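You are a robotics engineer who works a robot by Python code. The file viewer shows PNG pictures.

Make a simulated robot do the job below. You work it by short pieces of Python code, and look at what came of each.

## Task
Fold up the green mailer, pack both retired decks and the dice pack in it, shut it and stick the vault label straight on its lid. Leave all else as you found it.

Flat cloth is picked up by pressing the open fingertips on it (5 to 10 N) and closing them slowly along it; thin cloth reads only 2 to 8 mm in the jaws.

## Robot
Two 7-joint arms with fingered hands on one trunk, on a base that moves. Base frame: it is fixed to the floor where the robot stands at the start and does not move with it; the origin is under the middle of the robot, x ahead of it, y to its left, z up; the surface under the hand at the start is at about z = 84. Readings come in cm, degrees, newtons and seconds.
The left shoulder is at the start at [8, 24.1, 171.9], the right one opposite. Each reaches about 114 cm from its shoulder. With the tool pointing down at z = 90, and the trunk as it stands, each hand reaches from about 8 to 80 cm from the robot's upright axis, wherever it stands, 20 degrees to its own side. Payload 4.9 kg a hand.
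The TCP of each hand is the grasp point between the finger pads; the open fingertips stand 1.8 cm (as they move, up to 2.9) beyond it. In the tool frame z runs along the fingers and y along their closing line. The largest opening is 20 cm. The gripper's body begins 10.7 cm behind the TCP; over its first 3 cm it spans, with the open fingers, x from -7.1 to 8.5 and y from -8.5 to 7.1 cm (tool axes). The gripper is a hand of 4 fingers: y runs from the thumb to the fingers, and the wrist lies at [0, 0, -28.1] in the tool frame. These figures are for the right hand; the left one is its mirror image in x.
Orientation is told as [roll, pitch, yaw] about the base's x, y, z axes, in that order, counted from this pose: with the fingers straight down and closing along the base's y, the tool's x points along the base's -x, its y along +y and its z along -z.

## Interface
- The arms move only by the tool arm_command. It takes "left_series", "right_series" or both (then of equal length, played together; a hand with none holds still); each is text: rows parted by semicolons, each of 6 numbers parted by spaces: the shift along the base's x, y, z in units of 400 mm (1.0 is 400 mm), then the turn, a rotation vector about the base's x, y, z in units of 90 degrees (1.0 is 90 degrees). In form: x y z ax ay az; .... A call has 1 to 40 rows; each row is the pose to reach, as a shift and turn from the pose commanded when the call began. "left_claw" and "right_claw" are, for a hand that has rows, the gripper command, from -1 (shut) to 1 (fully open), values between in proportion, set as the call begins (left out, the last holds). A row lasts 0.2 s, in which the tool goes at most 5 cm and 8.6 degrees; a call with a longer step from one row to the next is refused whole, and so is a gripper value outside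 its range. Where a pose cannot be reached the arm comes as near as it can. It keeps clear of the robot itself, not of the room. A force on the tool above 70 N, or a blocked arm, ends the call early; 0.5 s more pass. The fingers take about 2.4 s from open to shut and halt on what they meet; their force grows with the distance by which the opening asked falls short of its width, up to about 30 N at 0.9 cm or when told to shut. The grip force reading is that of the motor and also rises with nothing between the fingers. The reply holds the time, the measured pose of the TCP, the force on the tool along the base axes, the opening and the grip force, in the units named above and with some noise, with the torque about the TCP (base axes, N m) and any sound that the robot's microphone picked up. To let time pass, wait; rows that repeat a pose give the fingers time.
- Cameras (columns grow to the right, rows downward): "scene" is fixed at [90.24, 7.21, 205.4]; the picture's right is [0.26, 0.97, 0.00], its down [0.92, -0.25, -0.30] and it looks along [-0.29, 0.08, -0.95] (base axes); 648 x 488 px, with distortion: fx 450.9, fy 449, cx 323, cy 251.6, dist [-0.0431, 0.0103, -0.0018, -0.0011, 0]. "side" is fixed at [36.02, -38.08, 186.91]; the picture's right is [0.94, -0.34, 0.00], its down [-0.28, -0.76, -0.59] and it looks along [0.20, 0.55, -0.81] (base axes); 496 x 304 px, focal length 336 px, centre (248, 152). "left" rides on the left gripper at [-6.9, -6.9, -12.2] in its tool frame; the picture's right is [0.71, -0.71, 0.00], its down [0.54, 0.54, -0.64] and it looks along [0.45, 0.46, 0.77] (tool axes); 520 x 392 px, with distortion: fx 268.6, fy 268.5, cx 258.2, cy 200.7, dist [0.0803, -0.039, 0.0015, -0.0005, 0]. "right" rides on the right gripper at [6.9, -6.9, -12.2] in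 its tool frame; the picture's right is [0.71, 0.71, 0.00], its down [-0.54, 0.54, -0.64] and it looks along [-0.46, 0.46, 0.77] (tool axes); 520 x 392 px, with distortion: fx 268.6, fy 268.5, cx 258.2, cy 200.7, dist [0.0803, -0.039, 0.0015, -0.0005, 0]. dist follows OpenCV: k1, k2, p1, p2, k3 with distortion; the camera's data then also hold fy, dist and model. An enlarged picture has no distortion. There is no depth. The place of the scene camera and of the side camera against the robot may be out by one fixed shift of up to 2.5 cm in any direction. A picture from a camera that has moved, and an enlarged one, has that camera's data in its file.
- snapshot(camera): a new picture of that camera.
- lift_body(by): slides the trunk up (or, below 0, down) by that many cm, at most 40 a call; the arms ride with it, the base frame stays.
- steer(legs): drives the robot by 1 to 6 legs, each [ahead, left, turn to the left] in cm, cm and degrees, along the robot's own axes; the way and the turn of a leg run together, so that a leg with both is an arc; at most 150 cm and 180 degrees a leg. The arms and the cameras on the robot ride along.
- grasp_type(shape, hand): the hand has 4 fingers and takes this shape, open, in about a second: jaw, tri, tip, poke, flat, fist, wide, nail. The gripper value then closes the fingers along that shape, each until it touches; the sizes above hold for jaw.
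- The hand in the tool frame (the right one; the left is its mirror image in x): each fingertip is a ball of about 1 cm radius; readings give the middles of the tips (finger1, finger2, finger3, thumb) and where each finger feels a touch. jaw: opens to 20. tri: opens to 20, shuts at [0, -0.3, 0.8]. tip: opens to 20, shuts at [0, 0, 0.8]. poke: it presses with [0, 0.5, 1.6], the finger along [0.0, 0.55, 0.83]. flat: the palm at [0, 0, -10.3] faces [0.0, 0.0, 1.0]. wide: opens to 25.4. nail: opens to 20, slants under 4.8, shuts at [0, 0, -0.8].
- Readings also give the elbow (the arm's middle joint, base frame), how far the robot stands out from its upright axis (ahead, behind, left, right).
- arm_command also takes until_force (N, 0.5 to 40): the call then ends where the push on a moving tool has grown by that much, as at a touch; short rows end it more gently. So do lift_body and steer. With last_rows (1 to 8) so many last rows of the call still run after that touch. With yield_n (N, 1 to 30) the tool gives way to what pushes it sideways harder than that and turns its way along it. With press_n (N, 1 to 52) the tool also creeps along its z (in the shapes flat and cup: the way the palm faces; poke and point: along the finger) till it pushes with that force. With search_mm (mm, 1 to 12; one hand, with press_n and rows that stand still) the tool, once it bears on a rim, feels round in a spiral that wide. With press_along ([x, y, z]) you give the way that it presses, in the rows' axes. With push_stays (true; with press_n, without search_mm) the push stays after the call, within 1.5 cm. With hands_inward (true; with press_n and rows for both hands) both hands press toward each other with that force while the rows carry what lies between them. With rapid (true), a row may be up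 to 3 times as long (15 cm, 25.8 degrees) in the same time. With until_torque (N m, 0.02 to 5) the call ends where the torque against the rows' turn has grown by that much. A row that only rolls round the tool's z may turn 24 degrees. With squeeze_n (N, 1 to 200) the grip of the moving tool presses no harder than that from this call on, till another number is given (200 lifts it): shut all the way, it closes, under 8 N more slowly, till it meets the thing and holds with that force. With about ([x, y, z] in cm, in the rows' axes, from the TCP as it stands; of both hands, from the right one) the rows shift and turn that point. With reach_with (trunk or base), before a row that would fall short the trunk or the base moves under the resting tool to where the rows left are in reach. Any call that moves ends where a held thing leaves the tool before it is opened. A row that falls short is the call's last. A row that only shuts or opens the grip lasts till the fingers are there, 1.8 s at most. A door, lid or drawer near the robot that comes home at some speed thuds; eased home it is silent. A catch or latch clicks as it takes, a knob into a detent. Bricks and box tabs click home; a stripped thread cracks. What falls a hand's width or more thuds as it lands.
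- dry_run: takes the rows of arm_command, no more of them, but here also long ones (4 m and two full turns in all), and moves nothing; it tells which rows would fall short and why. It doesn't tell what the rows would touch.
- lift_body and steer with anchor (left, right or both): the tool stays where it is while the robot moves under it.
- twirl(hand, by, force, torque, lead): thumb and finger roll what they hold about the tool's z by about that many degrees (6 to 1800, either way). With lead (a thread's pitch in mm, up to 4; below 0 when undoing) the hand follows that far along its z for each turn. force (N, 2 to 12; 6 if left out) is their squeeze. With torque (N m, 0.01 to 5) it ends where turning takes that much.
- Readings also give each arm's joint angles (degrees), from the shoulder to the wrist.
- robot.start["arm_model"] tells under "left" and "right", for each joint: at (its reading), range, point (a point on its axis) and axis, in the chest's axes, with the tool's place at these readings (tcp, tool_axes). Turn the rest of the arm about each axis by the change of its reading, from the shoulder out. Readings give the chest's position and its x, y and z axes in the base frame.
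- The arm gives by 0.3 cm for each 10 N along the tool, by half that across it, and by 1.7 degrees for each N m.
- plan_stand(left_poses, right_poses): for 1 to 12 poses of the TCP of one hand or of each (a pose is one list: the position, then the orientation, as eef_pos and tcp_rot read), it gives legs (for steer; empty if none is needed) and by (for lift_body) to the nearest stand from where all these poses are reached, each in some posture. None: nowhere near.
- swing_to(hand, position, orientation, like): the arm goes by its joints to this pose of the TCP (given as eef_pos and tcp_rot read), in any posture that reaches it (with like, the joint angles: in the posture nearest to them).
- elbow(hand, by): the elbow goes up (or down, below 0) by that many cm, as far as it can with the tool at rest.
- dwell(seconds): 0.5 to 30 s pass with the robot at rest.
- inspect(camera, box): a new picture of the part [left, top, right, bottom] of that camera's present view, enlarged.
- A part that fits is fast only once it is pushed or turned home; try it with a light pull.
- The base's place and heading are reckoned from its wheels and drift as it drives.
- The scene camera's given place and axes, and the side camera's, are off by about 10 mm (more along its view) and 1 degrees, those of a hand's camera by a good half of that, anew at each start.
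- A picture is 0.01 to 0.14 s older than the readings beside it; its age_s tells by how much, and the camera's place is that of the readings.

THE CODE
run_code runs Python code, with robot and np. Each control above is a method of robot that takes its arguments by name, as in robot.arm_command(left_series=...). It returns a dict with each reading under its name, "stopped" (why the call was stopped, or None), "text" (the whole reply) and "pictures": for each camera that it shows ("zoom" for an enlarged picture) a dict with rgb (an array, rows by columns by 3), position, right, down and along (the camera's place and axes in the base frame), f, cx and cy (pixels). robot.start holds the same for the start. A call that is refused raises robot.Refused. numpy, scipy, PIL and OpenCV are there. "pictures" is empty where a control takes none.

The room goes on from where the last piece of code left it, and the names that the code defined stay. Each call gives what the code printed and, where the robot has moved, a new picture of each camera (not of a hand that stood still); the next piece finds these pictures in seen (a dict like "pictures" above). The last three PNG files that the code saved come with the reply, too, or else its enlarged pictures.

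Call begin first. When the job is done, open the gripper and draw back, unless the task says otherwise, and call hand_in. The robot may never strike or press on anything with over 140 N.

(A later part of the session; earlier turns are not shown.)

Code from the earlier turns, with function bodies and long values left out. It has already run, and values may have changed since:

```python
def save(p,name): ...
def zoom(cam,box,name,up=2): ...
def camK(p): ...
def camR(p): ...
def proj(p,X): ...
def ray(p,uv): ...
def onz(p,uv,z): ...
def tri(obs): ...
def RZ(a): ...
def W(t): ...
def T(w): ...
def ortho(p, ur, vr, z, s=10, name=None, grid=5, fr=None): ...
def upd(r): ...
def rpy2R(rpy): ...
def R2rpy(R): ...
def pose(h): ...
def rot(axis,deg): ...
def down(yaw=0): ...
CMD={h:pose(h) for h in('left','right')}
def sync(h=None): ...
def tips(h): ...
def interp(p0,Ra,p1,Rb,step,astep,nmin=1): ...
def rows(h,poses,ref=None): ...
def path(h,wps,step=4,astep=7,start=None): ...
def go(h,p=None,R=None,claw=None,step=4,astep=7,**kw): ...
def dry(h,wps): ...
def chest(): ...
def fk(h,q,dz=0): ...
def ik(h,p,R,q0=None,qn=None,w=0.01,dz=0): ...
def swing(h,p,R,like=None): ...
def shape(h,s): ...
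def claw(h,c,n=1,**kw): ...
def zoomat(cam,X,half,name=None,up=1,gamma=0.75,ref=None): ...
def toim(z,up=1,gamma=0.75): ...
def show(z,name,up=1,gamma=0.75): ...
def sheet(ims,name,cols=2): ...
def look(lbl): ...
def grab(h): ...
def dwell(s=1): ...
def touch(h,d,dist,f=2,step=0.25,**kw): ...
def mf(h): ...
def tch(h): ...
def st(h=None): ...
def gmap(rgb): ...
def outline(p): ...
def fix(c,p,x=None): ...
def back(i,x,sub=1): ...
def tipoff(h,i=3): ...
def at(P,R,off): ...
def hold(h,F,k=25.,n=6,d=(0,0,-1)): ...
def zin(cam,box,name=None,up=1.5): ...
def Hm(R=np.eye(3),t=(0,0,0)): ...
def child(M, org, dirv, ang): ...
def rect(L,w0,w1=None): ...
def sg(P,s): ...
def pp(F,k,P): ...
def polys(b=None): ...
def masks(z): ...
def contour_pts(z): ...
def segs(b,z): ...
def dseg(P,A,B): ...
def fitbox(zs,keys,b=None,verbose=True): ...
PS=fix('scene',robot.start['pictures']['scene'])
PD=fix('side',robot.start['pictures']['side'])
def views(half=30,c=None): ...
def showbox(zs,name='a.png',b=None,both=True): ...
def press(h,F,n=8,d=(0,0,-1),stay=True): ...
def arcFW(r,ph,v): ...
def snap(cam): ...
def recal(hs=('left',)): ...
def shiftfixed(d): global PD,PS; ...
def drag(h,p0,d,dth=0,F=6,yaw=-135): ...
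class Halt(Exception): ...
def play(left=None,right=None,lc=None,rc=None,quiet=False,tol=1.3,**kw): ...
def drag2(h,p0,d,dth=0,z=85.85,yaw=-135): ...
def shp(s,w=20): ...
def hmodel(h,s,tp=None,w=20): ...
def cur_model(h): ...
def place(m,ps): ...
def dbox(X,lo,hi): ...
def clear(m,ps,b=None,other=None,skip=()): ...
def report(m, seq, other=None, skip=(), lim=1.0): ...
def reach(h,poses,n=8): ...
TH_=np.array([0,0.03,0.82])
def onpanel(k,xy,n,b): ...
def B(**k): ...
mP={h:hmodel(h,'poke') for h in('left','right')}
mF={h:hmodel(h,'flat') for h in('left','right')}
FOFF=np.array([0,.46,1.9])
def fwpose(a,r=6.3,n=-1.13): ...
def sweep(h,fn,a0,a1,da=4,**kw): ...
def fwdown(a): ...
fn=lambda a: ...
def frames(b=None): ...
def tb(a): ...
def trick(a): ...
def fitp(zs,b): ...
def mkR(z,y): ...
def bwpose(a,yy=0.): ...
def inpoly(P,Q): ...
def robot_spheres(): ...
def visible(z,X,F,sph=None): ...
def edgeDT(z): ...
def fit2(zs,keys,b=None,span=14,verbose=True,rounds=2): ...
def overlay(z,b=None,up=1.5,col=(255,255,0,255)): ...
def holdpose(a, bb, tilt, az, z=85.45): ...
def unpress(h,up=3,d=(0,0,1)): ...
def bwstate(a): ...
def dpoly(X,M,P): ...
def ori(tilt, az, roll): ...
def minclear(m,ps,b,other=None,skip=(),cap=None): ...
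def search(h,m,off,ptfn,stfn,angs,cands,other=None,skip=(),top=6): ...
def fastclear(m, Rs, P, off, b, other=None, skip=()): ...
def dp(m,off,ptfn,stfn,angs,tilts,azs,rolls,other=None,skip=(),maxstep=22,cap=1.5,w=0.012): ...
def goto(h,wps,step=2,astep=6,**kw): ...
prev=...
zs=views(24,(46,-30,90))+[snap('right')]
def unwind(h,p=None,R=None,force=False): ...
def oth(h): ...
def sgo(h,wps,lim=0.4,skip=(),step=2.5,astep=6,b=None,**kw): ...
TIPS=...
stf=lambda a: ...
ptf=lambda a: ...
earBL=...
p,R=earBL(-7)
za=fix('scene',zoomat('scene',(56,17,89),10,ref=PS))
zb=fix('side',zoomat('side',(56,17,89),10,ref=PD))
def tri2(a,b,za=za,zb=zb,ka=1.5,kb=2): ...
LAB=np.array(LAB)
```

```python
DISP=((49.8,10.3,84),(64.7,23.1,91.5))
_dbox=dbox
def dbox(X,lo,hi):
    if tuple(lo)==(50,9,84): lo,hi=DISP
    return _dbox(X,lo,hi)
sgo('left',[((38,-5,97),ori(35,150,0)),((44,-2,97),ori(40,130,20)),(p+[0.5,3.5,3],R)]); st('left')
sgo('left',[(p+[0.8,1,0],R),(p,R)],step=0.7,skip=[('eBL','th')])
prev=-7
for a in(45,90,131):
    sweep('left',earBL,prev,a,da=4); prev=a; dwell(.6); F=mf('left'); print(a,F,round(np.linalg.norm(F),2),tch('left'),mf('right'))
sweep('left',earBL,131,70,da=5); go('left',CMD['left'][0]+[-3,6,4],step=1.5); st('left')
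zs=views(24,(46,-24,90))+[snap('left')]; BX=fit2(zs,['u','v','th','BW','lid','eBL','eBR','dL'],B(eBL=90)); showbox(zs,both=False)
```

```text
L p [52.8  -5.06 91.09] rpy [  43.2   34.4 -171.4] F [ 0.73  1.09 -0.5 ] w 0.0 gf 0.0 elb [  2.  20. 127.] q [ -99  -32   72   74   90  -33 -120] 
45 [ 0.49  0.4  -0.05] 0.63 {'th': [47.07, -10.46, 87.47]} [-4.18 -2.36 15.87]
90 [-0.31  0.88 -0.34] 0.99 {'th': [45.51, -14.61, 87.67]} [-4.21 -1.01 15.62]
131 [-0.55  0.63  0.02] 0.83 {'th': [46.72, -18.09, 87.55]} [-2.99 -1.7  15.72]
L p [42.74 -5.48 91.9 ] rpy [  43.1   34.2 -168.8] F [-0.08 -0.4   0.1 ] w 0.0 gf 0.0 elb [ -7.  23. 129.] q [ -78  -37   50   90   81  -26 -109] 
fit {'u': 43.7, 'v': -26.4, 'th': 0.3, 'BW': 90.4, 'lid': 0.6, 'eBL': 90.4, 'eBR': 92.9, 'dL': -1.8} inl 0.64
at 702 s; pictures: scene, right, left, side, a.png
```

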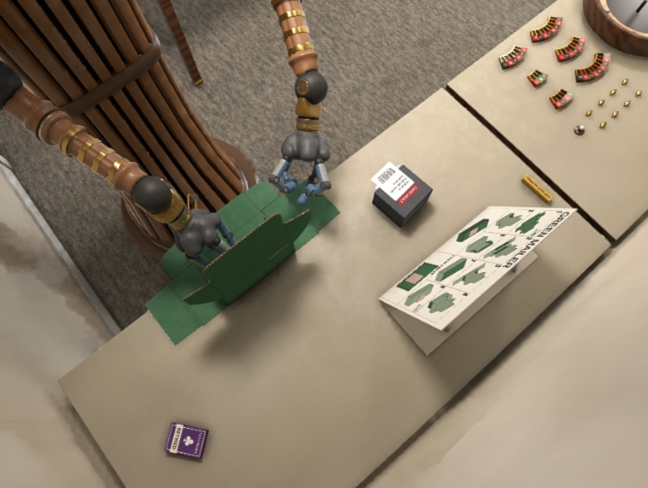

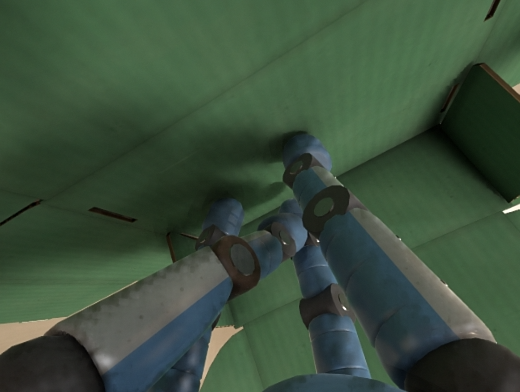

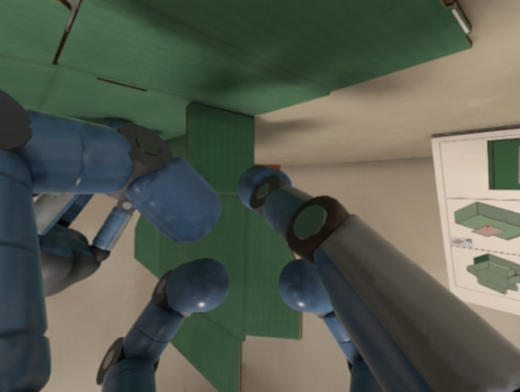

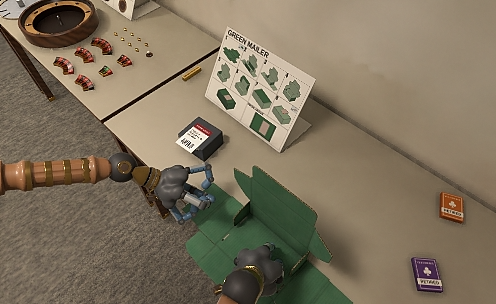

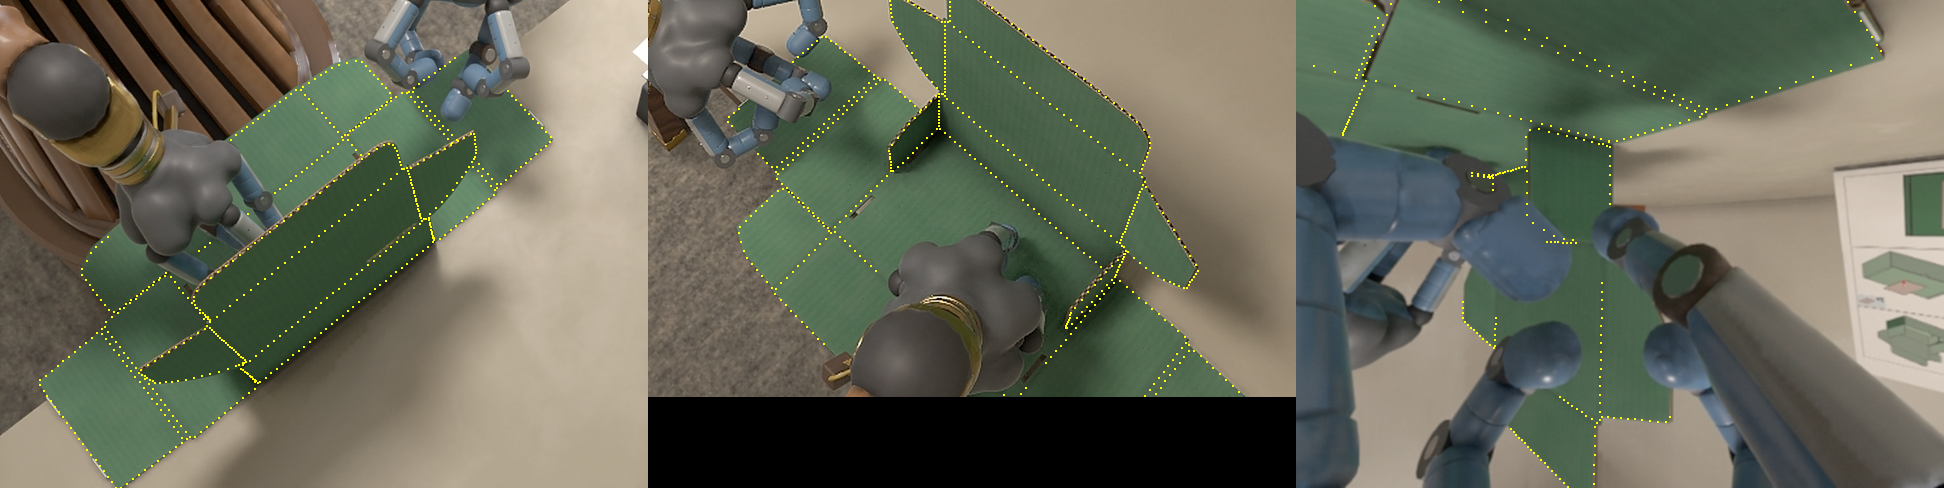

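```python
def vhold(a,bb,yaw,lean=(0,0)):
    P=onpanel('base',(a,bb),0,BX); P[2]=85.4
    return at(P,rot('v',-lean[0])@rot('u',-lean[1])@down(yaw+BX['th']),[0,0.9,1.9])
angs=[-3,20,45,70,90,110,128]
stf=lambda a:B(FW=a)
for hp,bb in((vhold(1.0,-3.5,-90,(0,-8)),2.5),(vhold(1.0,-3.5,-135,(0,-8)),2.5),(vhold(1.5,-2.5,-135,(0,0)),2.5)):
    report(mF['right'],[(hp,stf(a)) for a in(90,128)],skip=TIPS)
    ptf=lambda a:onpanel('FW',(6.4,-bb),-1.13,B(FW=a))
    fn=dp(mP['left'],TH_,ptf,stf,angs,range(26,63,6),range(140,181,10),range(-30,31,15),place(mF['right'],hp),skip=[('FW','thT'),('FW','thd'),('FW','thm')])
```

```text
{'FW': (0.6, 'thm', 1), 'lid': (-0.1, 'palm', 0)}
-3 (32, 170, -30) (1.2, 'FW', 'f3d')
20 (32, 170, -30) (1.4, 'FW', 'f3d')
45 (38, 160, -30) (0.7999999999999998, 'hand', 'f2m')
70 (56, 150, -30) (1.0, 'hand', 'f2m')
90 (62, 150, -30) (0.6000000000000001, 'hand', 'f2m')
110 (62, 150, -30) (0.6000000000000001, 'hand', 'f2m')
128 (56, 150, -30) (1.1, 'hand', 'f2p')
{'FW': (-1.1, 'f3m', 1), 'lid': (0.8, 'palm', 0)}
-3 (26, 180, -15) (1.5, 'FW', 'f3d')
20 (26, 180, -15) (1.5, 'FW', 'f3d')
45 (32, 180, -15) (1.4, 'FW', 'f1d')
70 (38, 180, -15) (1.9, 'FW', 'f1d')
90 (44, 180, -15) (1.9, 'hand', 'f2d')
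110 (50, 180, -15) (1.1, 'hand', 'f2d')
128 (56, 180, -15) (0.7999999999999998, 'hand', 'f2m')
{'FW': (-0.6, 'f3m', 1), 'lid': (0.3, 'palm', 0)}
-3 (44, 140, 30) (2.0, 'FW', 'thp')
20 (44, 140, 30) (2.1, 'FW', 'f3T')
45 (44, 140, 30) (1.6, 'FW', 'f3T')
70 (50, 140, 30) (1.3, 'FW', 'f3T')
90 (56, 140, 30) (1.6, 'FW', 'f3d')
110 (62, 140, 30) (1.4, 'hand', 'f3m')
128 (62, 140, 30) (0.3999999999999999, 'hand', 'f3m')
at 702 s; pictures: none, as the robot has not moved
```

```python
for yaw,a0 in((-110,1.0),(-120,1.3),(-115,1.2)):
    hp=vhold(a0,-3.5,yaw,(0,-6)); report(mF['right'],[(hp,stf(a)) for a in(90,128)],skip=TIPS)
ptf=lambda a:onpanel('FW',(6.4,-2.5),-1.13,B(FW=a))
fwp=dp(mP['left'],TH_,ptf,stf,angs,range(26,63,6),range(140,171,10),range(-30,31,15),place(mF['right'],hp),skip=[('FW','thT'),('FW','thd'),('FW','thm')])
reach('left',[fwp(a) for a in angs]); reach('right',[hp],1)
```

```text
{'FW': (0.3, 'f3m', 1), 'lid': (0.1, 'palm', 0)}
{'FW': (-0.1, 'f3m', 1), 'lid': (0.0, 'palm', 0)}
{'FW': (0.1, 'f3m', 1), 'lid': (0.0, 'palm', 0)}
-3 (44, 140, 30) (2.0, 'FW', 'thp')
20 (44, 140, 30) (2.1, 'FW', 'f3T')
45 (44, 140, 30) (1.6, 'FW', 'f3T')
70 (50, 140, 30) (1.3, 'FW', 'f3T')
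90 (56, 140, 30) (1.6, 'FW', 'f3d')
110 (62, 140, 30) (1.4, 'hand', 'f2d')
128 (62, 140, 30) (0.10000000000000009, 'hand', 'f2d')
left (row,err,q4,q6,q7,col,elbow v) [(0, np.float64(0.0), 90, -30, -81, 21, -2), (1, np.float64(0.0), 95, -33, -77, 21, -1), (2, np.float64(0.0), 99, -36, -74, 21, -1), (3, np.float64(0.0), 99, -34, -84, 22, -2), (4, np.float64(0.0), 96, -31, -98, 22, -2), (5, np.float64(0.0), 90, -31, -115, 22, -3), (6, np.float64(0.0), 87, -30, -115, 22, -3)]
right (row,err,q4,q6,q7,col,elbow v) [(0, np.float64(0.0), 75, -83, 46, 30, -48)]
at 702 s; pictures: none, as the robot has not moved
```

```python
unpress('right',2); sgo('right',[(hp[0]+[-1.5,0,2.5],hp[1])],lim=0); shape('right','flat'); go('right',hp[0]+[0,0,0.3],step=1); press('right',22); st('right')
p,R=fwp(-6)
sgo('left',[((30,-8,94),R),(p+[-5,4,6],R),(p+[-5,3,-0.5],R)]); sgo('left',[(p,R)],step=1,skip=[('FW','th')]); st('left')
prev=-6
for a in(45,90,110,127):
    sweep('left',fwp,prev,a,da=4); prev=a; dwell(.6); F=mf('left'); print(a,F,round(np.linalg.norm(F),2),tch('left'),mf('right'))
zs=views(24,(42,-26,90)); b=fit2(zs,['u','v','th','FW'],B(FW=125),rounds=1)
sweep('left',fwp,127,80,da=5); go('left',CMD['left'][0]+[-5,4,2],step=1.5); st('left')
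zs2=views(24,(42,-26,90))+[snap('right')]; BX=fit2(zs2,['u','v','th','FW','BW','lid','eFL','eFR'],dict(b,FW=88))
sheet([overlay(z,b,648/z['rgb'].shape[1]) for z in zs]+[overlay(z,BX,648/z['rgb'].shape[1]) for z in zs2[:2]],'a.png',2)
```

```text
R p [ 44.27 -29.71  87.48] rpy [  -1.8    4.3 -115.1] F [-3.09 -2.22 19.12] w 0.01 gf 0.1 elb [  7. -49. 123.] q [  8  11 -34  77  10 -84  50] {'f2': [47.96, -31.9, 84.48], 'f3': [43.38, -32.95, 84.34]}
L p [ 29.28 -23.6   82.65] rpy [  39.8   20.3 -152.9] F [ 0.04  0.31 -0.5 ] w 0.0 gf 0.0 elb [-17.   7. 123.] q [-34 -24   4  90  20 -24 -54] {'th': [27.7, -19.97, 84.31]}
45 [-0.97  1.09 -4.23] 4.47 {'th': [31.19, -23.83, 88.22]} [-0.67 -1.49 24.35]
90 [-3.9   0.44 -1.92] 4.37 {'th': [35.91, -24.07, 90.06]} [-0.99 -3.17 21.08]
110 [-3.02 -0.05 -0.5 ] 3.06 {'th': [38.07, -24.23, 90.04]} [ 1.1  -2.1  20.61]
127 [-2.14  0.42  3.34] 3.99 {'th': [40.08, -24.36, 89.72]} [ 0.03 -2.7  22.19]
fit {'u': 44.4, 'v': -26.1, 'th': -2.1, 'FW': 128.8} inl 0.69
L p [ 28.25 -19.7   92.39] rpy [  49.    23.4 -149.4] F [ 0.53  0.19 -1.2 ] w 0.0 gf 0.1 elb [-22.  13. 127.] q [-38 -35   9 105  32 -20 -62] 
fit {'u': 44.4, 'v': -26.1, 'th': -2.1, 'FW': 85.8, 'BW': 90.4, 'lid': 0.8, 'eFL': -1.4, 'eFR': 0.2} inl 0.58
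at 731 s; pictures: scene, right, left, side, a.png
```

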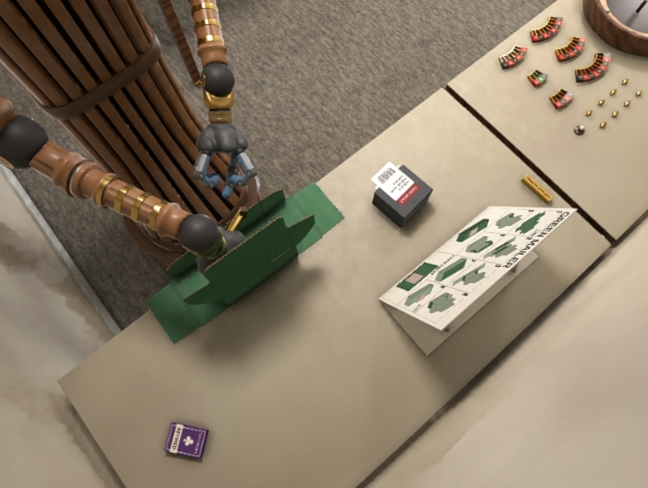

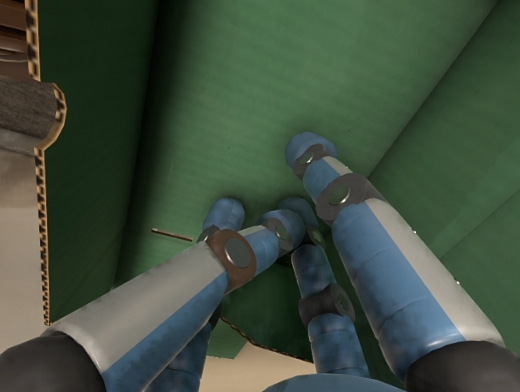

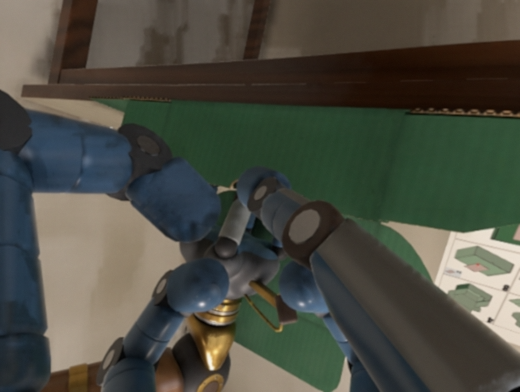

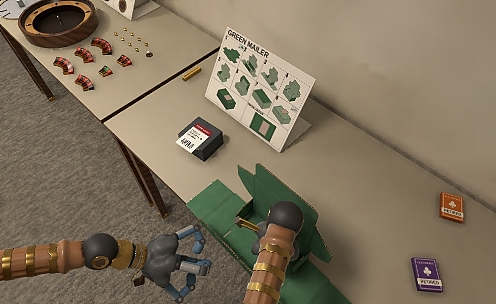

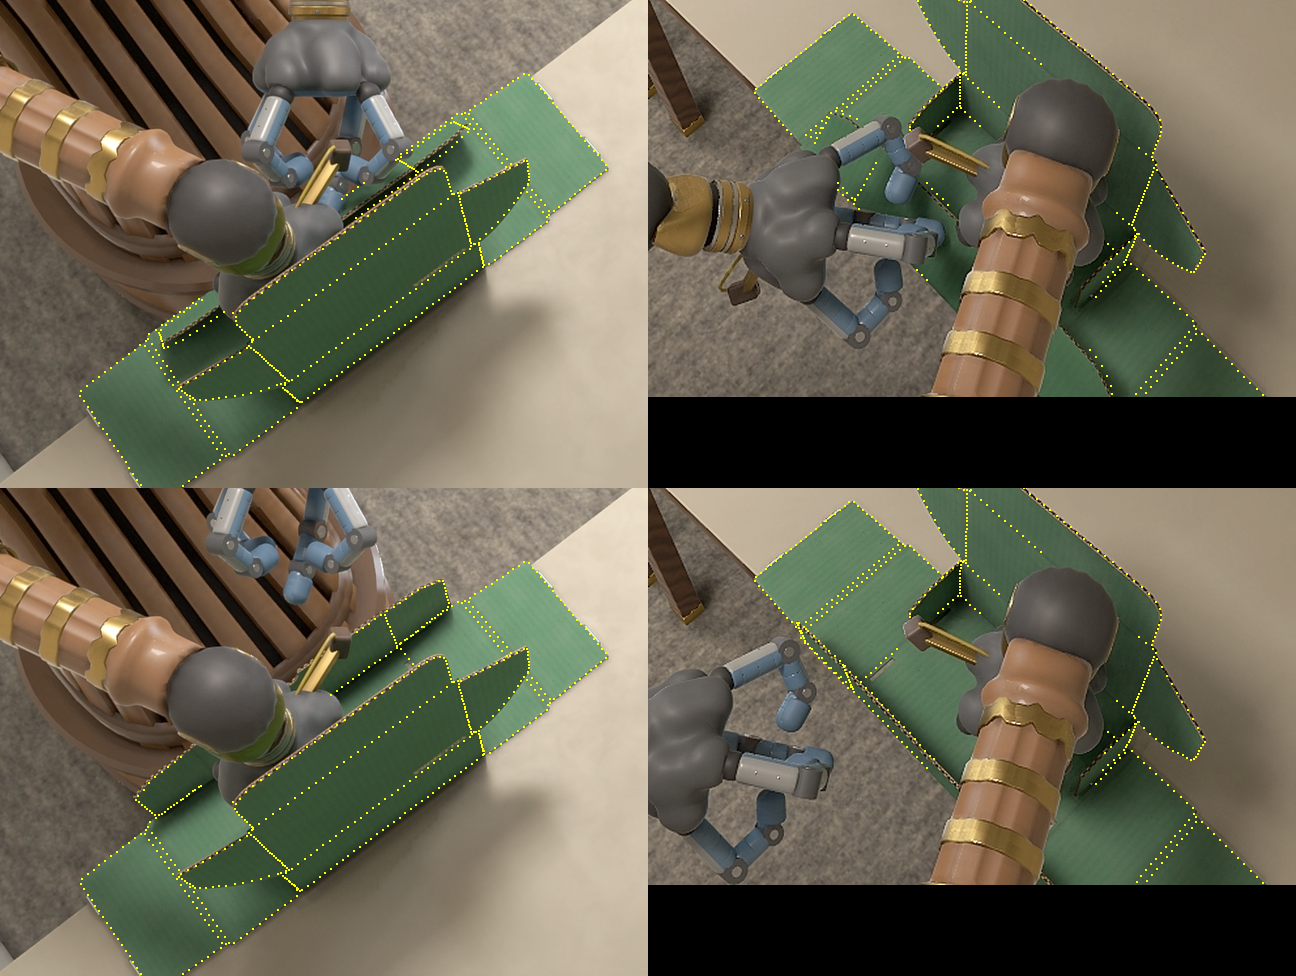

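```python
unpress('right',1); hp=vhold(1.4,-2.5,-105,(0,-3)); report(mF['right'],[(hp,B(FW=a)) for a in(90,135)],skip=TIPS)
go('right',hp[0]+[0,0,1.0],hp[1],step=0.7); shape('right','flat'); go('right',hp[0]+[0,0,0.2],step=1); press('right',26); st('right')
ptf=lambda a:onpanel('FW',(6.0,-2.5),-1.13,B(FW=a))
fwp=dp(mP['left'],TH_,ptf,lambda a:B(FW=max(a,86)),[75,90,110,135],range(50,72,5),range(140,171,10),range(-30,46,15),oth('left'),skip=[('FW','thT'),('FW','thd')])
go('left',*fwp(75),step=1.5); sweep('left',fwp,75,134,da=4); dwell(.6); print(mf('left'),tch('left'),tch('right'))
sweep('left',fwp,134,80,da=5); go('left',CMD['left'][0]+[-5,6,2],step=1.5)
zs=views(24,(42,-26,90))+[snap('right')]; BX=fit2(zs,['u','v','th','FW','BW','lid'],B(FW=90)); showbox(zs,both=False)
```

```text
{'FW': (0.4, 'f3m', 1), 'lid': (-0.5, 'palm', 0)}
R p [ 45.   -28.48  87.27] rpy [  -0.5    1.8 -107.4] F [-3.09 -2.33 22.27] w 0.01 gf 0.0 elb [  9. -49. 123.] q [  5  14 -35  73  10 -84  46] {'f2': [48.53, -30.24, 84.43], 'f3': [43.87, -31.71, 84.28]}
75 (70, 150, 30) (1.7, 'FW', 'f3d')
90 (70, 150, 30) (1.5, 'FW', 'f3d')
110 (70, 140, 30) (1.5, 'hand', 'f3m')
135 (70, 140, 30) (0.2999999999999998, 'hand', 'f2d')
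[-3.5   1.05  2.43] {'th': [41.37, -23.74, 89.07]} {'f3': [44.15, -31.52, 84.25]}
fit {'u': 44.4, 'v': -26.1, 'th': -2.3, 'FW': 97.0, 'BW': 86.4, 'lid': 0.9} inl 0.58
at 748 s; pictures: scene, right, left, side, a.png
```

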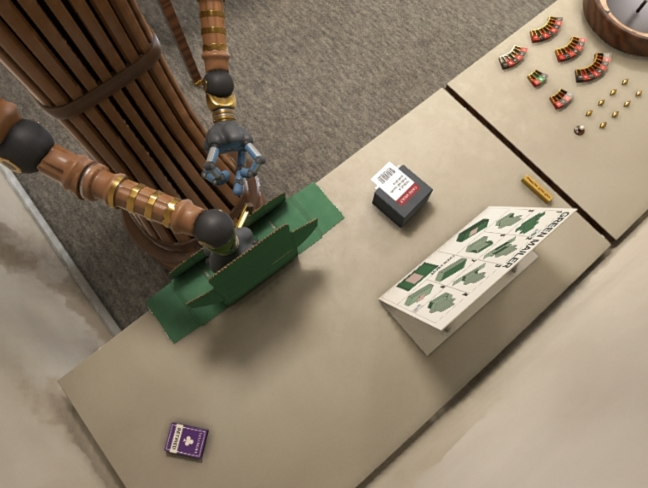

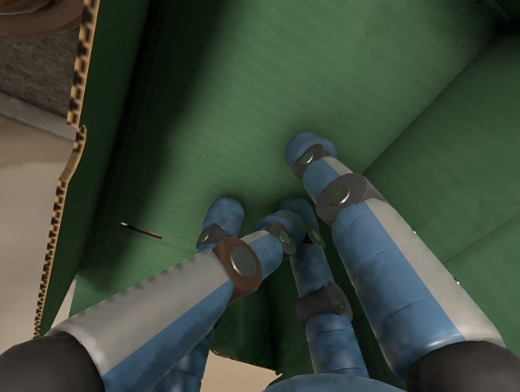

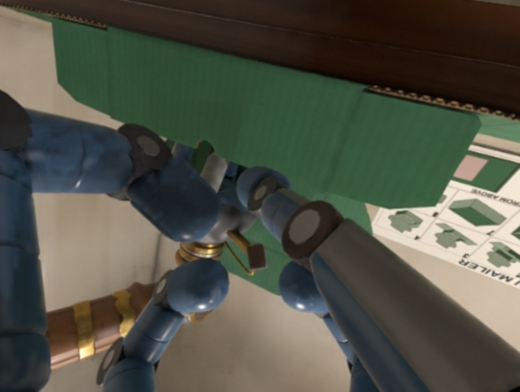

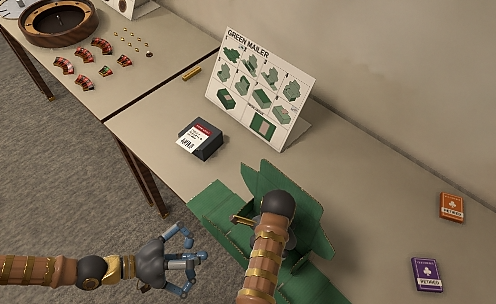

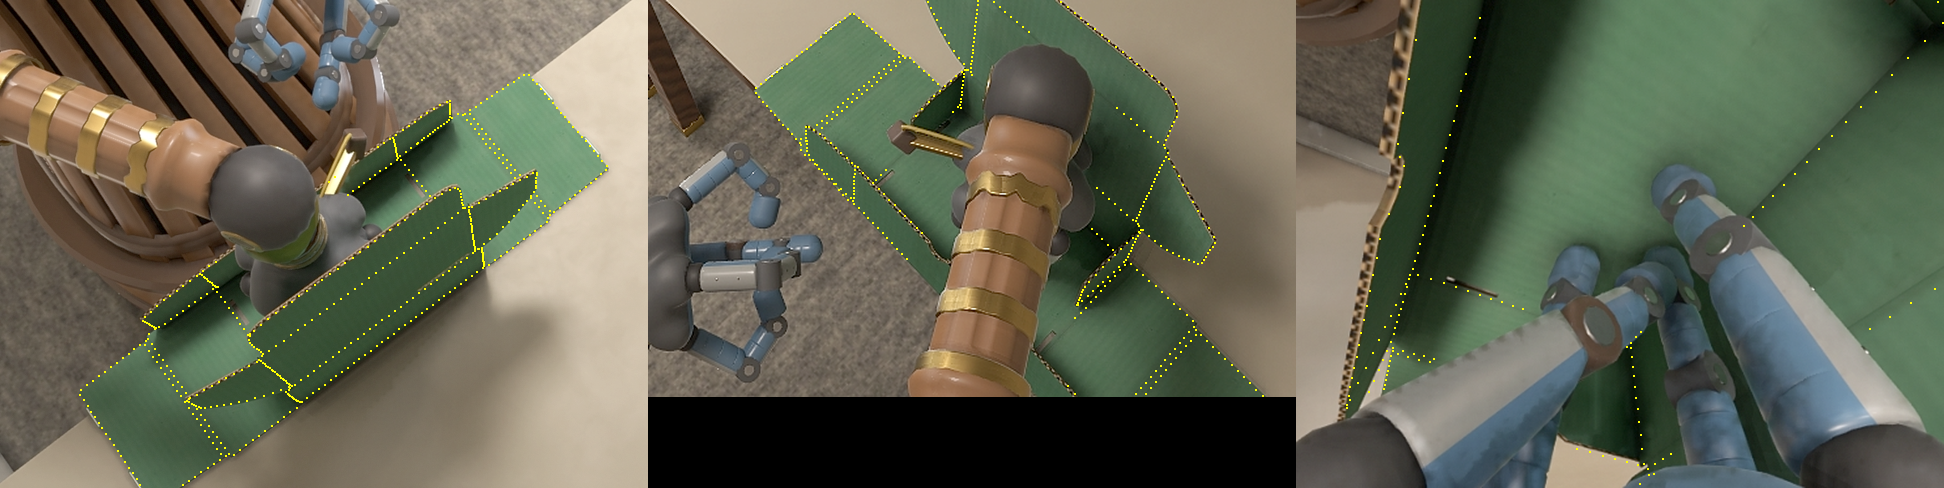

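```python
ptf=lambda a:onpanel('eFL',(1.6,6.4),1.13,B(FW=a))
fb=dp(mP['left'],TH_,ptf,lambda a:B(FW=min(a,97)),[104,95,80],range(30,66,5),range(100,151,10),range(-45,46,15),oth('left'),skip=[('eFL','thT'),('eFL','thd'),('FW','thT')])
p,R=fb(104)
sgo('left',[((30,-6,98),R),(p+[0,2,5],R),(p,R)],step=1.5,skip=[('eFL','thT'),('eFL','thd')],lim=0.2); st('left')
for a in(92,87,82): sweep('left',fb,a+5,a,da=2); dwell(.8); print(a,mf('left'),tch('left'))
go('left',*fb(104),step=1); go('left',CMD['left'][0]+[0,2,5],step=1.5)
zs=views(24,(42,-26,90)); BX=fit2(zs,['FW','BW','eFL'],B(FW=92),rounds=1); showbox(zs,both=False)
```

```text
104 (30, 100, 45) (1.0, 'eFL', 'f1T')
95 (30, 100, 45) (0.8, 'eFL', 'thm')
80 (30, 100, 45) (1.2, 'eFL', 'thm')
L p [ 39.84 -12.45  90.54] rpy [ 22.5  20.6 149.2] F [ 0.01 -0.45 -0.6 ] w 0.0 gf 0.1 elb [ -0.  16. 125.] q [ -93  -26   68   91   51  -66 -109] 
92 [0.06 0.08 0.37] None
87 [ 0.14 -0.12  0.14] None
82 [ 0.52 -0.02 -0.43] {'th': [36.49, -12.77, 90.31]}
fit {'FW': 88.5, 'BW': 86.5, 'eFL': -1.8} inl 0.71
at 762 s; pictures: scene, left, side, a.png
```

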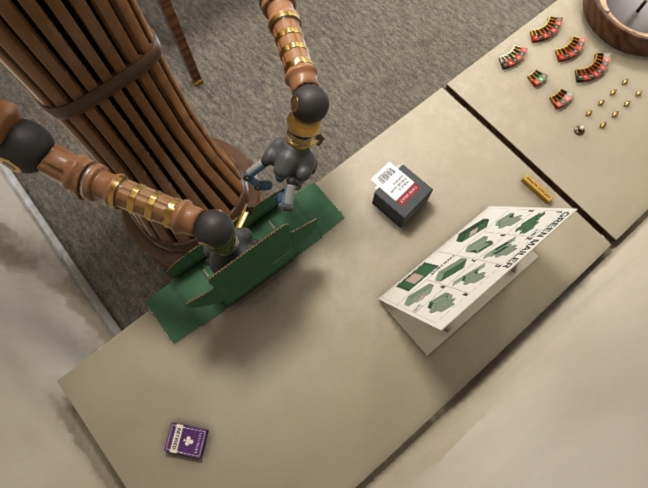

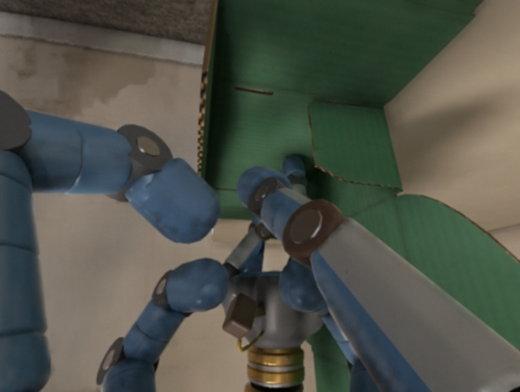

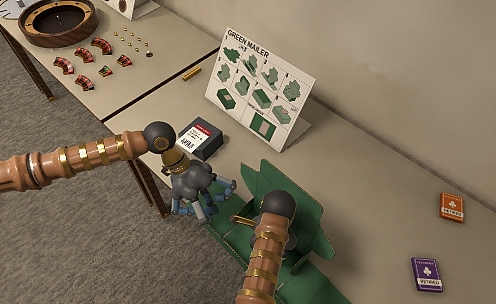

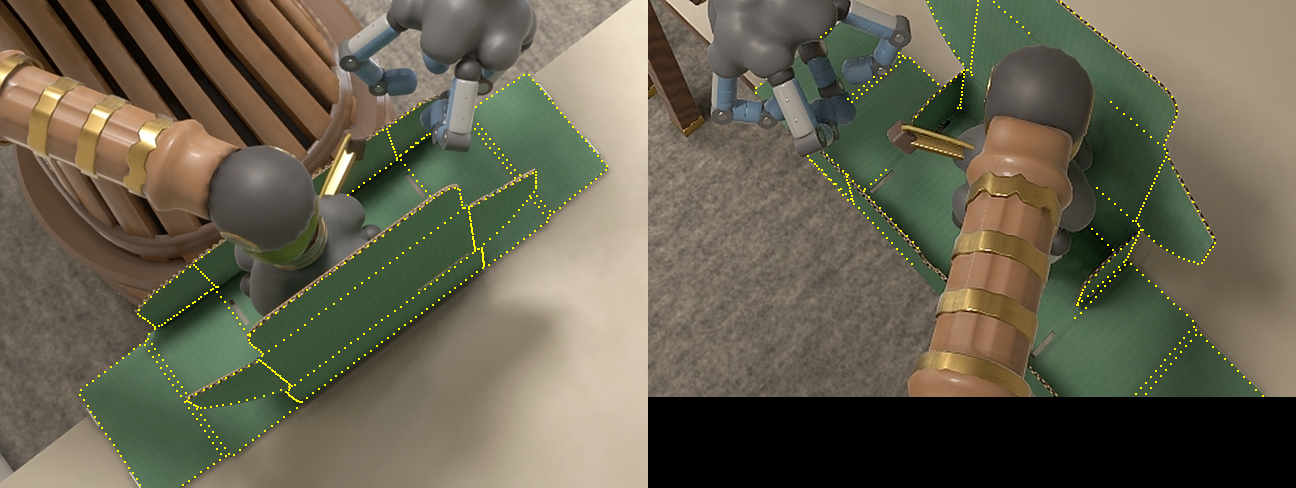

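```python
sgo('left',[((36,0,100),ori(30,140,0))]); st('left')
r=upd(robot.elbow(hand='left',by=-10)); st('left'); sync('left'); unwind('left')
stf=lambda a:B(eFL=max(a,-1))
ptf=lambda a:onpanel('eFL',(5.5,2.8),-1.13,B(eFL=a))
angs=[-10,10,30,50,70,90,110,132]
earFL=dp(mP['left'],TH_,ptf,stf,angs,range(30,62,6),range(90,171,10),range(-45,46,15),oth('left'),skip=[('eFL','thT'),('eFL','thd')])
reach('left',[earFL(a) for a in angs])
```

```text
L p [35.97 -0.18 99.91] rpy [  29.9   -0.2 -130.2] F [-0.16 -0.81 -0.4 ] w 0.0 gf 0.1 elb [-16.  14. 125.] q [-46 -29  42 116  35 -69 -34] 
L p [35.94 -0.18 99.92] rpy [  30.1   -0.1 -130.2] F [ 0.41 -0.3   0.5 ] w 0.0 gf 0.0 elb [-16.   5. 123.] q [-21 -21  29 116  32 -76 -46] 
unwind left [  8. -17.   8. 115.  27. -81. -55.] dev 0.7 clear 9.7
L p [35.91 -0.22 99.9 ] rpy [  30.     0.  -130.2] F [ 1.14 -0.64 -0.3 ] w 0.0 gf 0.1 elb [-15.  -2. 122.] q [  7 -18   9 116  28 -81 -55] 
-10 (60, 90, 0) (1.4, 'eFL', 'f2T')
10 (60, 90, 0) (1.2, 'eFL', 'f2T')
30 (60, 90, 0) (1.6, 'oL', 'thd')
50 (60, 90, 0) (1.7, 'oL', 'thd')
70 (60, 90, 0) (1.7, 'oL', 'thd')
90 (60, 90, 0) (1.7, 'oL', 'thd')
110 (60, 90, 0) (1.5, 'FW', 'f1d')
132 (60, 90, 0) (-0.30000000000000004, 'hand', 'f2m')
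left (row,err,q4,q6,q7,col,elbow v) [(0, np.float64(0.0), 60, -97, -123, 31, 1), (1, np.float64(0.0), 56, -97, -123, 32, 1), (2, np.float64(0.0), 53, -96, -124, 34, 1), (3, np.float64(0.0), 50, -94, -123, 35, 1), (4, np.float64(0.0), 49, -93, -123, 35, 1), (5, np.float64(0.0), 49, -91, -122, 35, 1), (6, np.float64(0.0), 50, -89, -120, 34, 0), (7, np.float64(0.0), 53, -88, -118, 33, 0)]
at 769 s; pictures: scene, right, left, side
```

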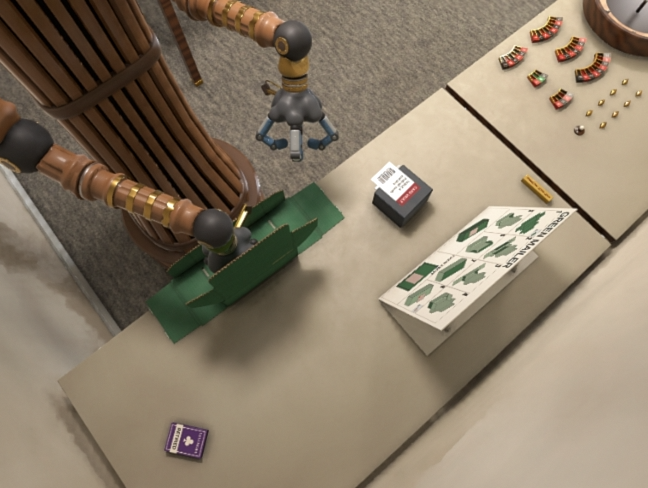

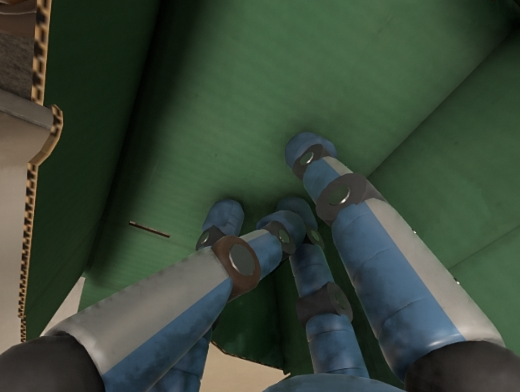

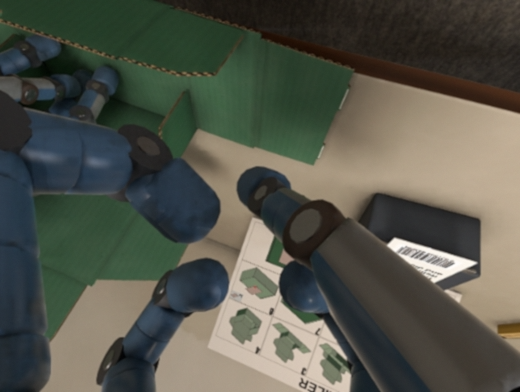

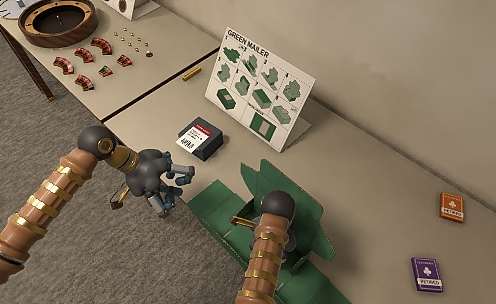

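```python
def sidehold(s,bb=5.0,tilt=16,a=-0.3):
    # s=-1: right hand on the right half; s=+1: left hand on the left half
    P=onpanel('base',(a,s*bb),0,BX); P[2]=85.42
    return at(P,rot('z',BX['th'])@ori(tilt,s*90,0),FOFF)
hp=sidehold(-1)
report(mF['right'],[(hp,B(BW=90))],skip=TIPS,lim=2)
unpress('right',1.5)
c=onpanel('base',(-0.6,-2),0,BX); c[2]=89.5
goto('right',[(c,down(-100))],step=0.7)
sgo('right',[(c,down(-2)),(hp[0]+[0,0,1.5],hp[1])],lim=0,skip=TIPS); shape('right','flat'); go('right',hp[0]+[0,0,0.2],step=1); press('right',20); st('right')
zs=views(24,(42,-26,90)); BX=fit2(zs,['u','v','th','FW','BW','lid','dR'],B(BW=89),rounds=1); showbox(zs,both=False)
earFL=dp(mP['left'],TH_,ptf,stf,angs,range(36,62,6),range(100,171,10),range(-45,46,15),oth('left'),skip=[('eFL','thT'),('eFL','thd')])
reach('left',[earFL(a) for a in angs])
```

```text
{'FW': (1.4, 'f1p', 0), 'BW': (1.8, 'f3p', 0), 'lid': (0.4, 'palm', 0), 'eBR': (1.0, 'thm', 0), 'dR': (0.5, 'palm', 0)}
R p [ 43.8  -32.05  87.11] rpy [16.5 -0.1 -2.1] F [-2.04 -1.97 18.16] w 19.59 gf 0.0 elb [  4. -51. 122.] q [ 27   8 -44  79  21 -80 -74] {'f1': [40.11, -31.06, 84.3], 'f3': [47.33, -31.52, 84.28]}
fit {'u': 44.4, 'v': -26.1, 'th': -2.2, 'FW': 89.0, 'BW': 85.9, 'lid': 2.1, 'dR': 13.3} inl 0.78
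-10 (60, 100, 15) (1.4, 'eFL', 'f3T')
10 (60, 100, 15) (1.6, 'eFL', 'thm')
30 (60, 100, 15) (1.6, 'oL', 'thd')
50 (60, 100, 15) (1.6, 'oL', 'thd')
70 (60, 100, 15) (1.7, 'oL', 'thd')
90 (60, 100, 15) (1.5, 'eFL', 'f2d')
110 (60, 100, 15) (1.1, 'eFL', 'f2d')
132 (48, 100, 30) (-0.4, 'eBL', 'f3d')
left (row,err,q4,q6,q7,col,elbow v) [(0, np.float64(0.0), 66, -90, -132, 28, 0), (1, np.float64(0.0), 64, -90, -132, 29, 0), (2, np.float64(0.0), 61, -89, -132, 30, 1), (3, np.float64(0.0), 59, -88, -132, 31, 1), (4, np.float64(0.0), 58, -86, -131, 31, 0), (5, np.float64(0.0), 58, -84, -130, 31, 0), (6, np.float64(0.0), 59, -82, -128, 30, 0), (7, np.float64(0.0), 72, -77, -130, 28, -1)]
at 780 s; pictures: scene, right, side, a.png
```

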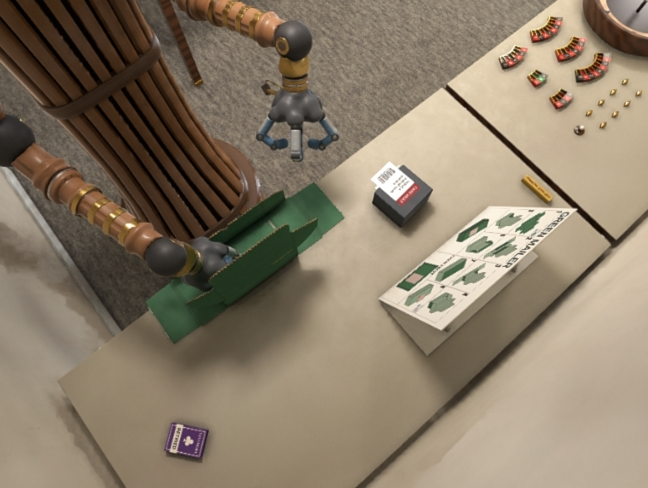

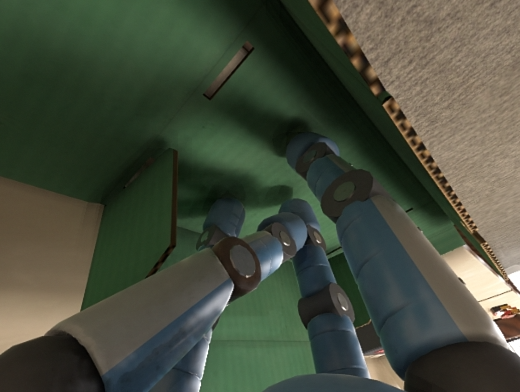

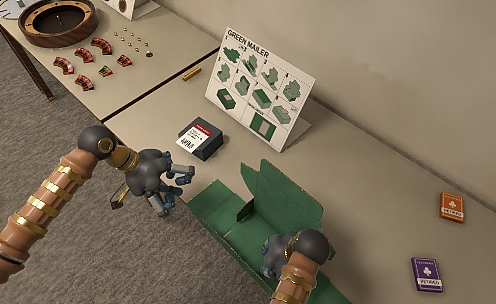

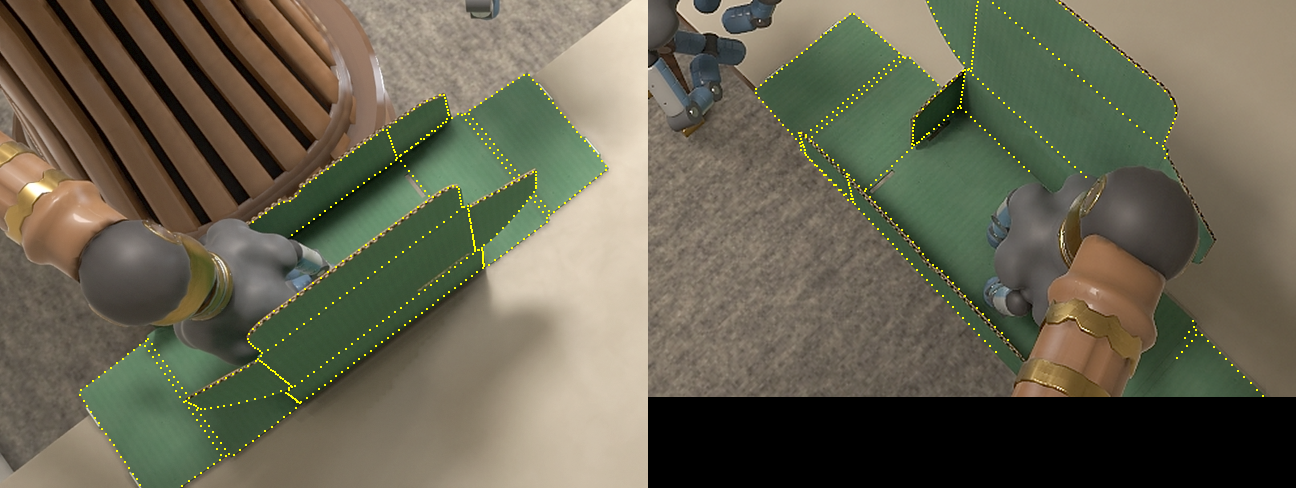

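```python
earFL=dp(mP['left'],TH_,ptf,stf,angs,range(42,66,6),range(80,131,10),range(-45,46,15),oth('left'),skip=[('eFL','thT'),('eFL','thd')],maxstep=16)
p,R=earFL(-10)
sgo('left',[((33,0,96),R),(p+[-2,3,1],R),(p,R)],step=1.5,skip=[('eFL','thT'),('eFL','thd')]); st('left')
prev=-10
for a in(45,90,131):
    sweep('left',earFL,prev,a,da=4); prev=a; dwell(.6); F=mf('left'); print(a,F,round(np.linalg.norm(F),2),tch('left'),mf('right'))
sweep('left',earFL,131,75,da=5); go('left',CMD['left'][0]+[-1,7,3],step=1.5); st('left')
zs=views(22,(42,-22,90))+[snap('left')]; BX=fit2(zs,['u','v','th','FW','BW','eFL','eBL'],B(eFL=90)); showbox(zs,both=False)
```

```text
-10 (60, 90, 0) (1.5, 'eFL', 'f2T')
10 (60, 90, 0) (1.3, 'eFL', 'f2T')
30 (60, 90, 0) (1.6, 'oL', 'thd')
50 (60, 90, 0) (1.6, 'oL', 'thd')
70 (60, 90, 0) (1.7, 'oL', 'thd')
90 (60, 90, 0) (1.7, 'oL', 'thd')
110 (60, 90, 0) (1.5, 'FW', 'f1d')
132 (60, 90, 0) (-0.3, 'FW', 'f1d')
L p [35.45 -8.57 87.29] rpy [ 59.9  -0.1 179.8] F [-0.22 -0.01 -0.1 ] w 0.0 gf 0.1 elb [  3.   0. 122.] q [   4    5   21   62   50  -98 -123] 
45 [-0.76  0.43 -0.22] 0.9 {'th': [41.11, -10.54, 86.42]} [-0.6  -3.48 21.88]
90 [0.05 0.97 0.62] 1.15 {'th': [42.25, -14.18, 86.37]} [ 0.29 -2.96 19.68]
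131 [0.41 6.55 1.57] 6.75 {'f1': [37.1, -14.4, 89.02], 'th': [41.42, -18.12, 86.24]} [-1.79 -2.35 21.04]
L p [41.44 -4.46 90.27] rpy [  60.1    0.  -179.9] F [-0.36  0.17 -0.4 ] w 0.0 gf 0.1 elb [  9.   2. 123.] q [  10   13   21   56   46 -102 -124] 
fit {'u': 44.4, 'v': -26.1, 'th': -2.5, 'FW': 92.9, 'BW': 86.2, 'eFL': 88.9, 'eBL': 90.0} inl 0.71
at 801 s; pictures: scene, right, left, side, a.png
```

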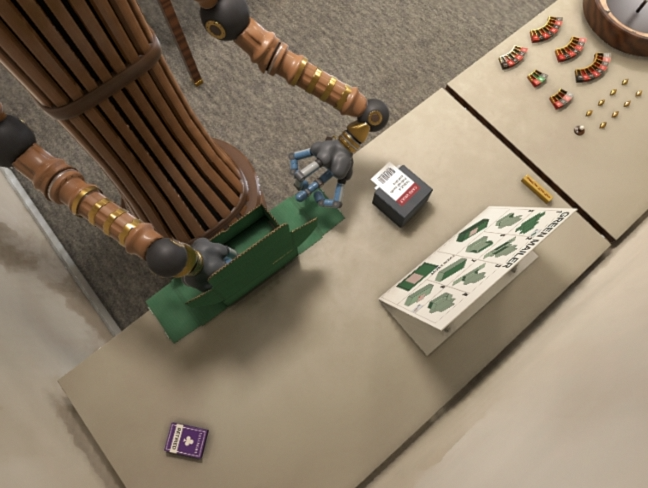

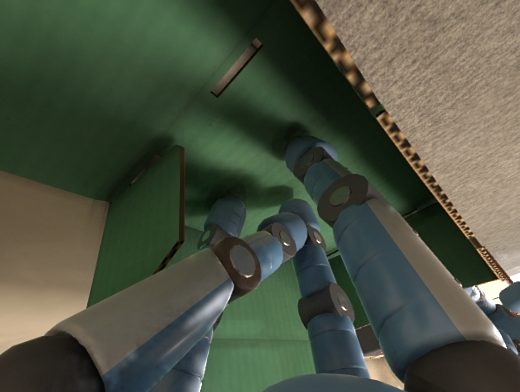

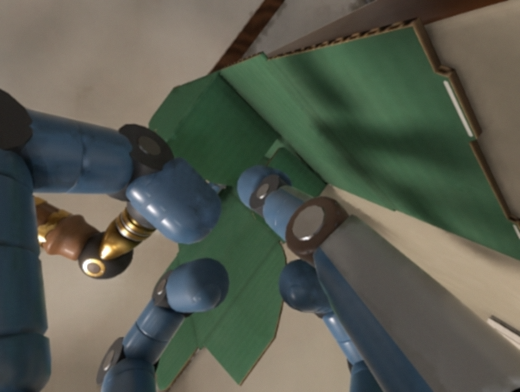

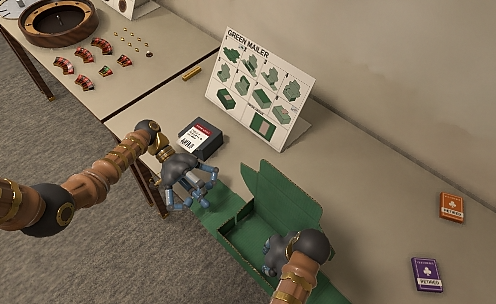

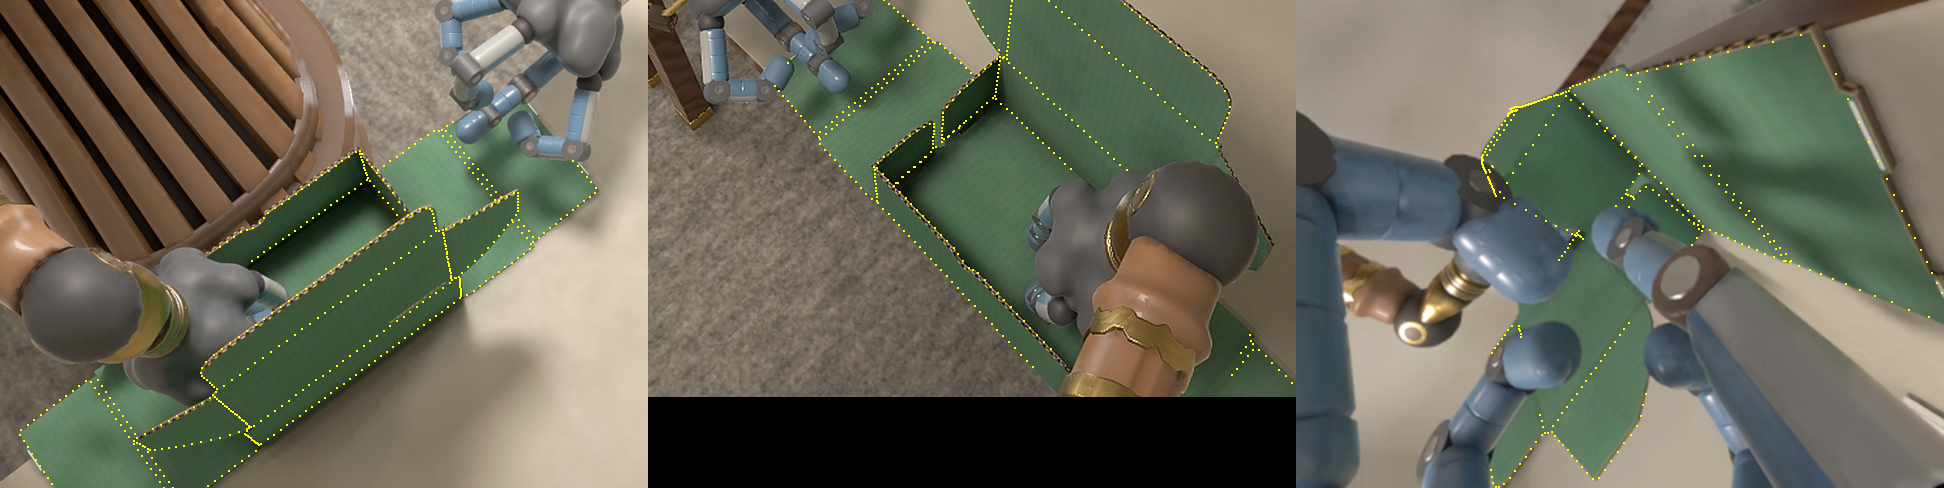

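```python
R1=ori(42,165,0)
e=onpanel('oL',(6.6,7.7),0,BX); print(e)
sgo('left',[((32,-2,94),ori(42,130,0)),(at((33.5,-4,88),R1,TH_)),(at((35.8,-4,82.4),R1,TH_))]); st('left')
print(clear(cur_model('left'),at((37.7,-4,82.4),R1,TH_)))
```

```text
[37.47 -7.58 84.13]
L p [35.35 -3.83 83.08] rpy [  42.2   -0.4 -105.1] F [0.13 0.27 0.7 ] w 0.0 gf 0.1 elb [-19.  -4. 123.] q [  9 -24  -1  92  30 -32 -44] 
{'base': (5.4, 'f1d'), 'FW': (5.4, 'f1d'), 'BW': (15.8, 'f2m'), 'lid': (16.2, 'f2m'), 'tuck': (21.1, 'f2m'), 'eFL': (5.4, 'f1d'), 'eFR': (24.9, 'f1m'), 'eBL': (10.8, 'f2m'), 'eBR': (27.8, 'f1m'), 'dL': (13.9, 'f2m'), 'dR': (32.2, 'f1m'), 'oL': (1.6, 'thT'), 'sL': (1.2, 'thT'), 'iL': (0.7, 'thT'), 'oR': (25.3, 'f1m'), 'sR': (33.3, 'f1m'), 'iR': (33.9, 'f1m'), 'table': (0.2, 'thT'), 'wall': (66.8, 'f2m'), 'disp': (13.9, 'f3m'), 'card': (35.1, 'f2d'), 'column': (19.0, 'wrist')}
at 805 s; pictures: scene, right, left, side
```

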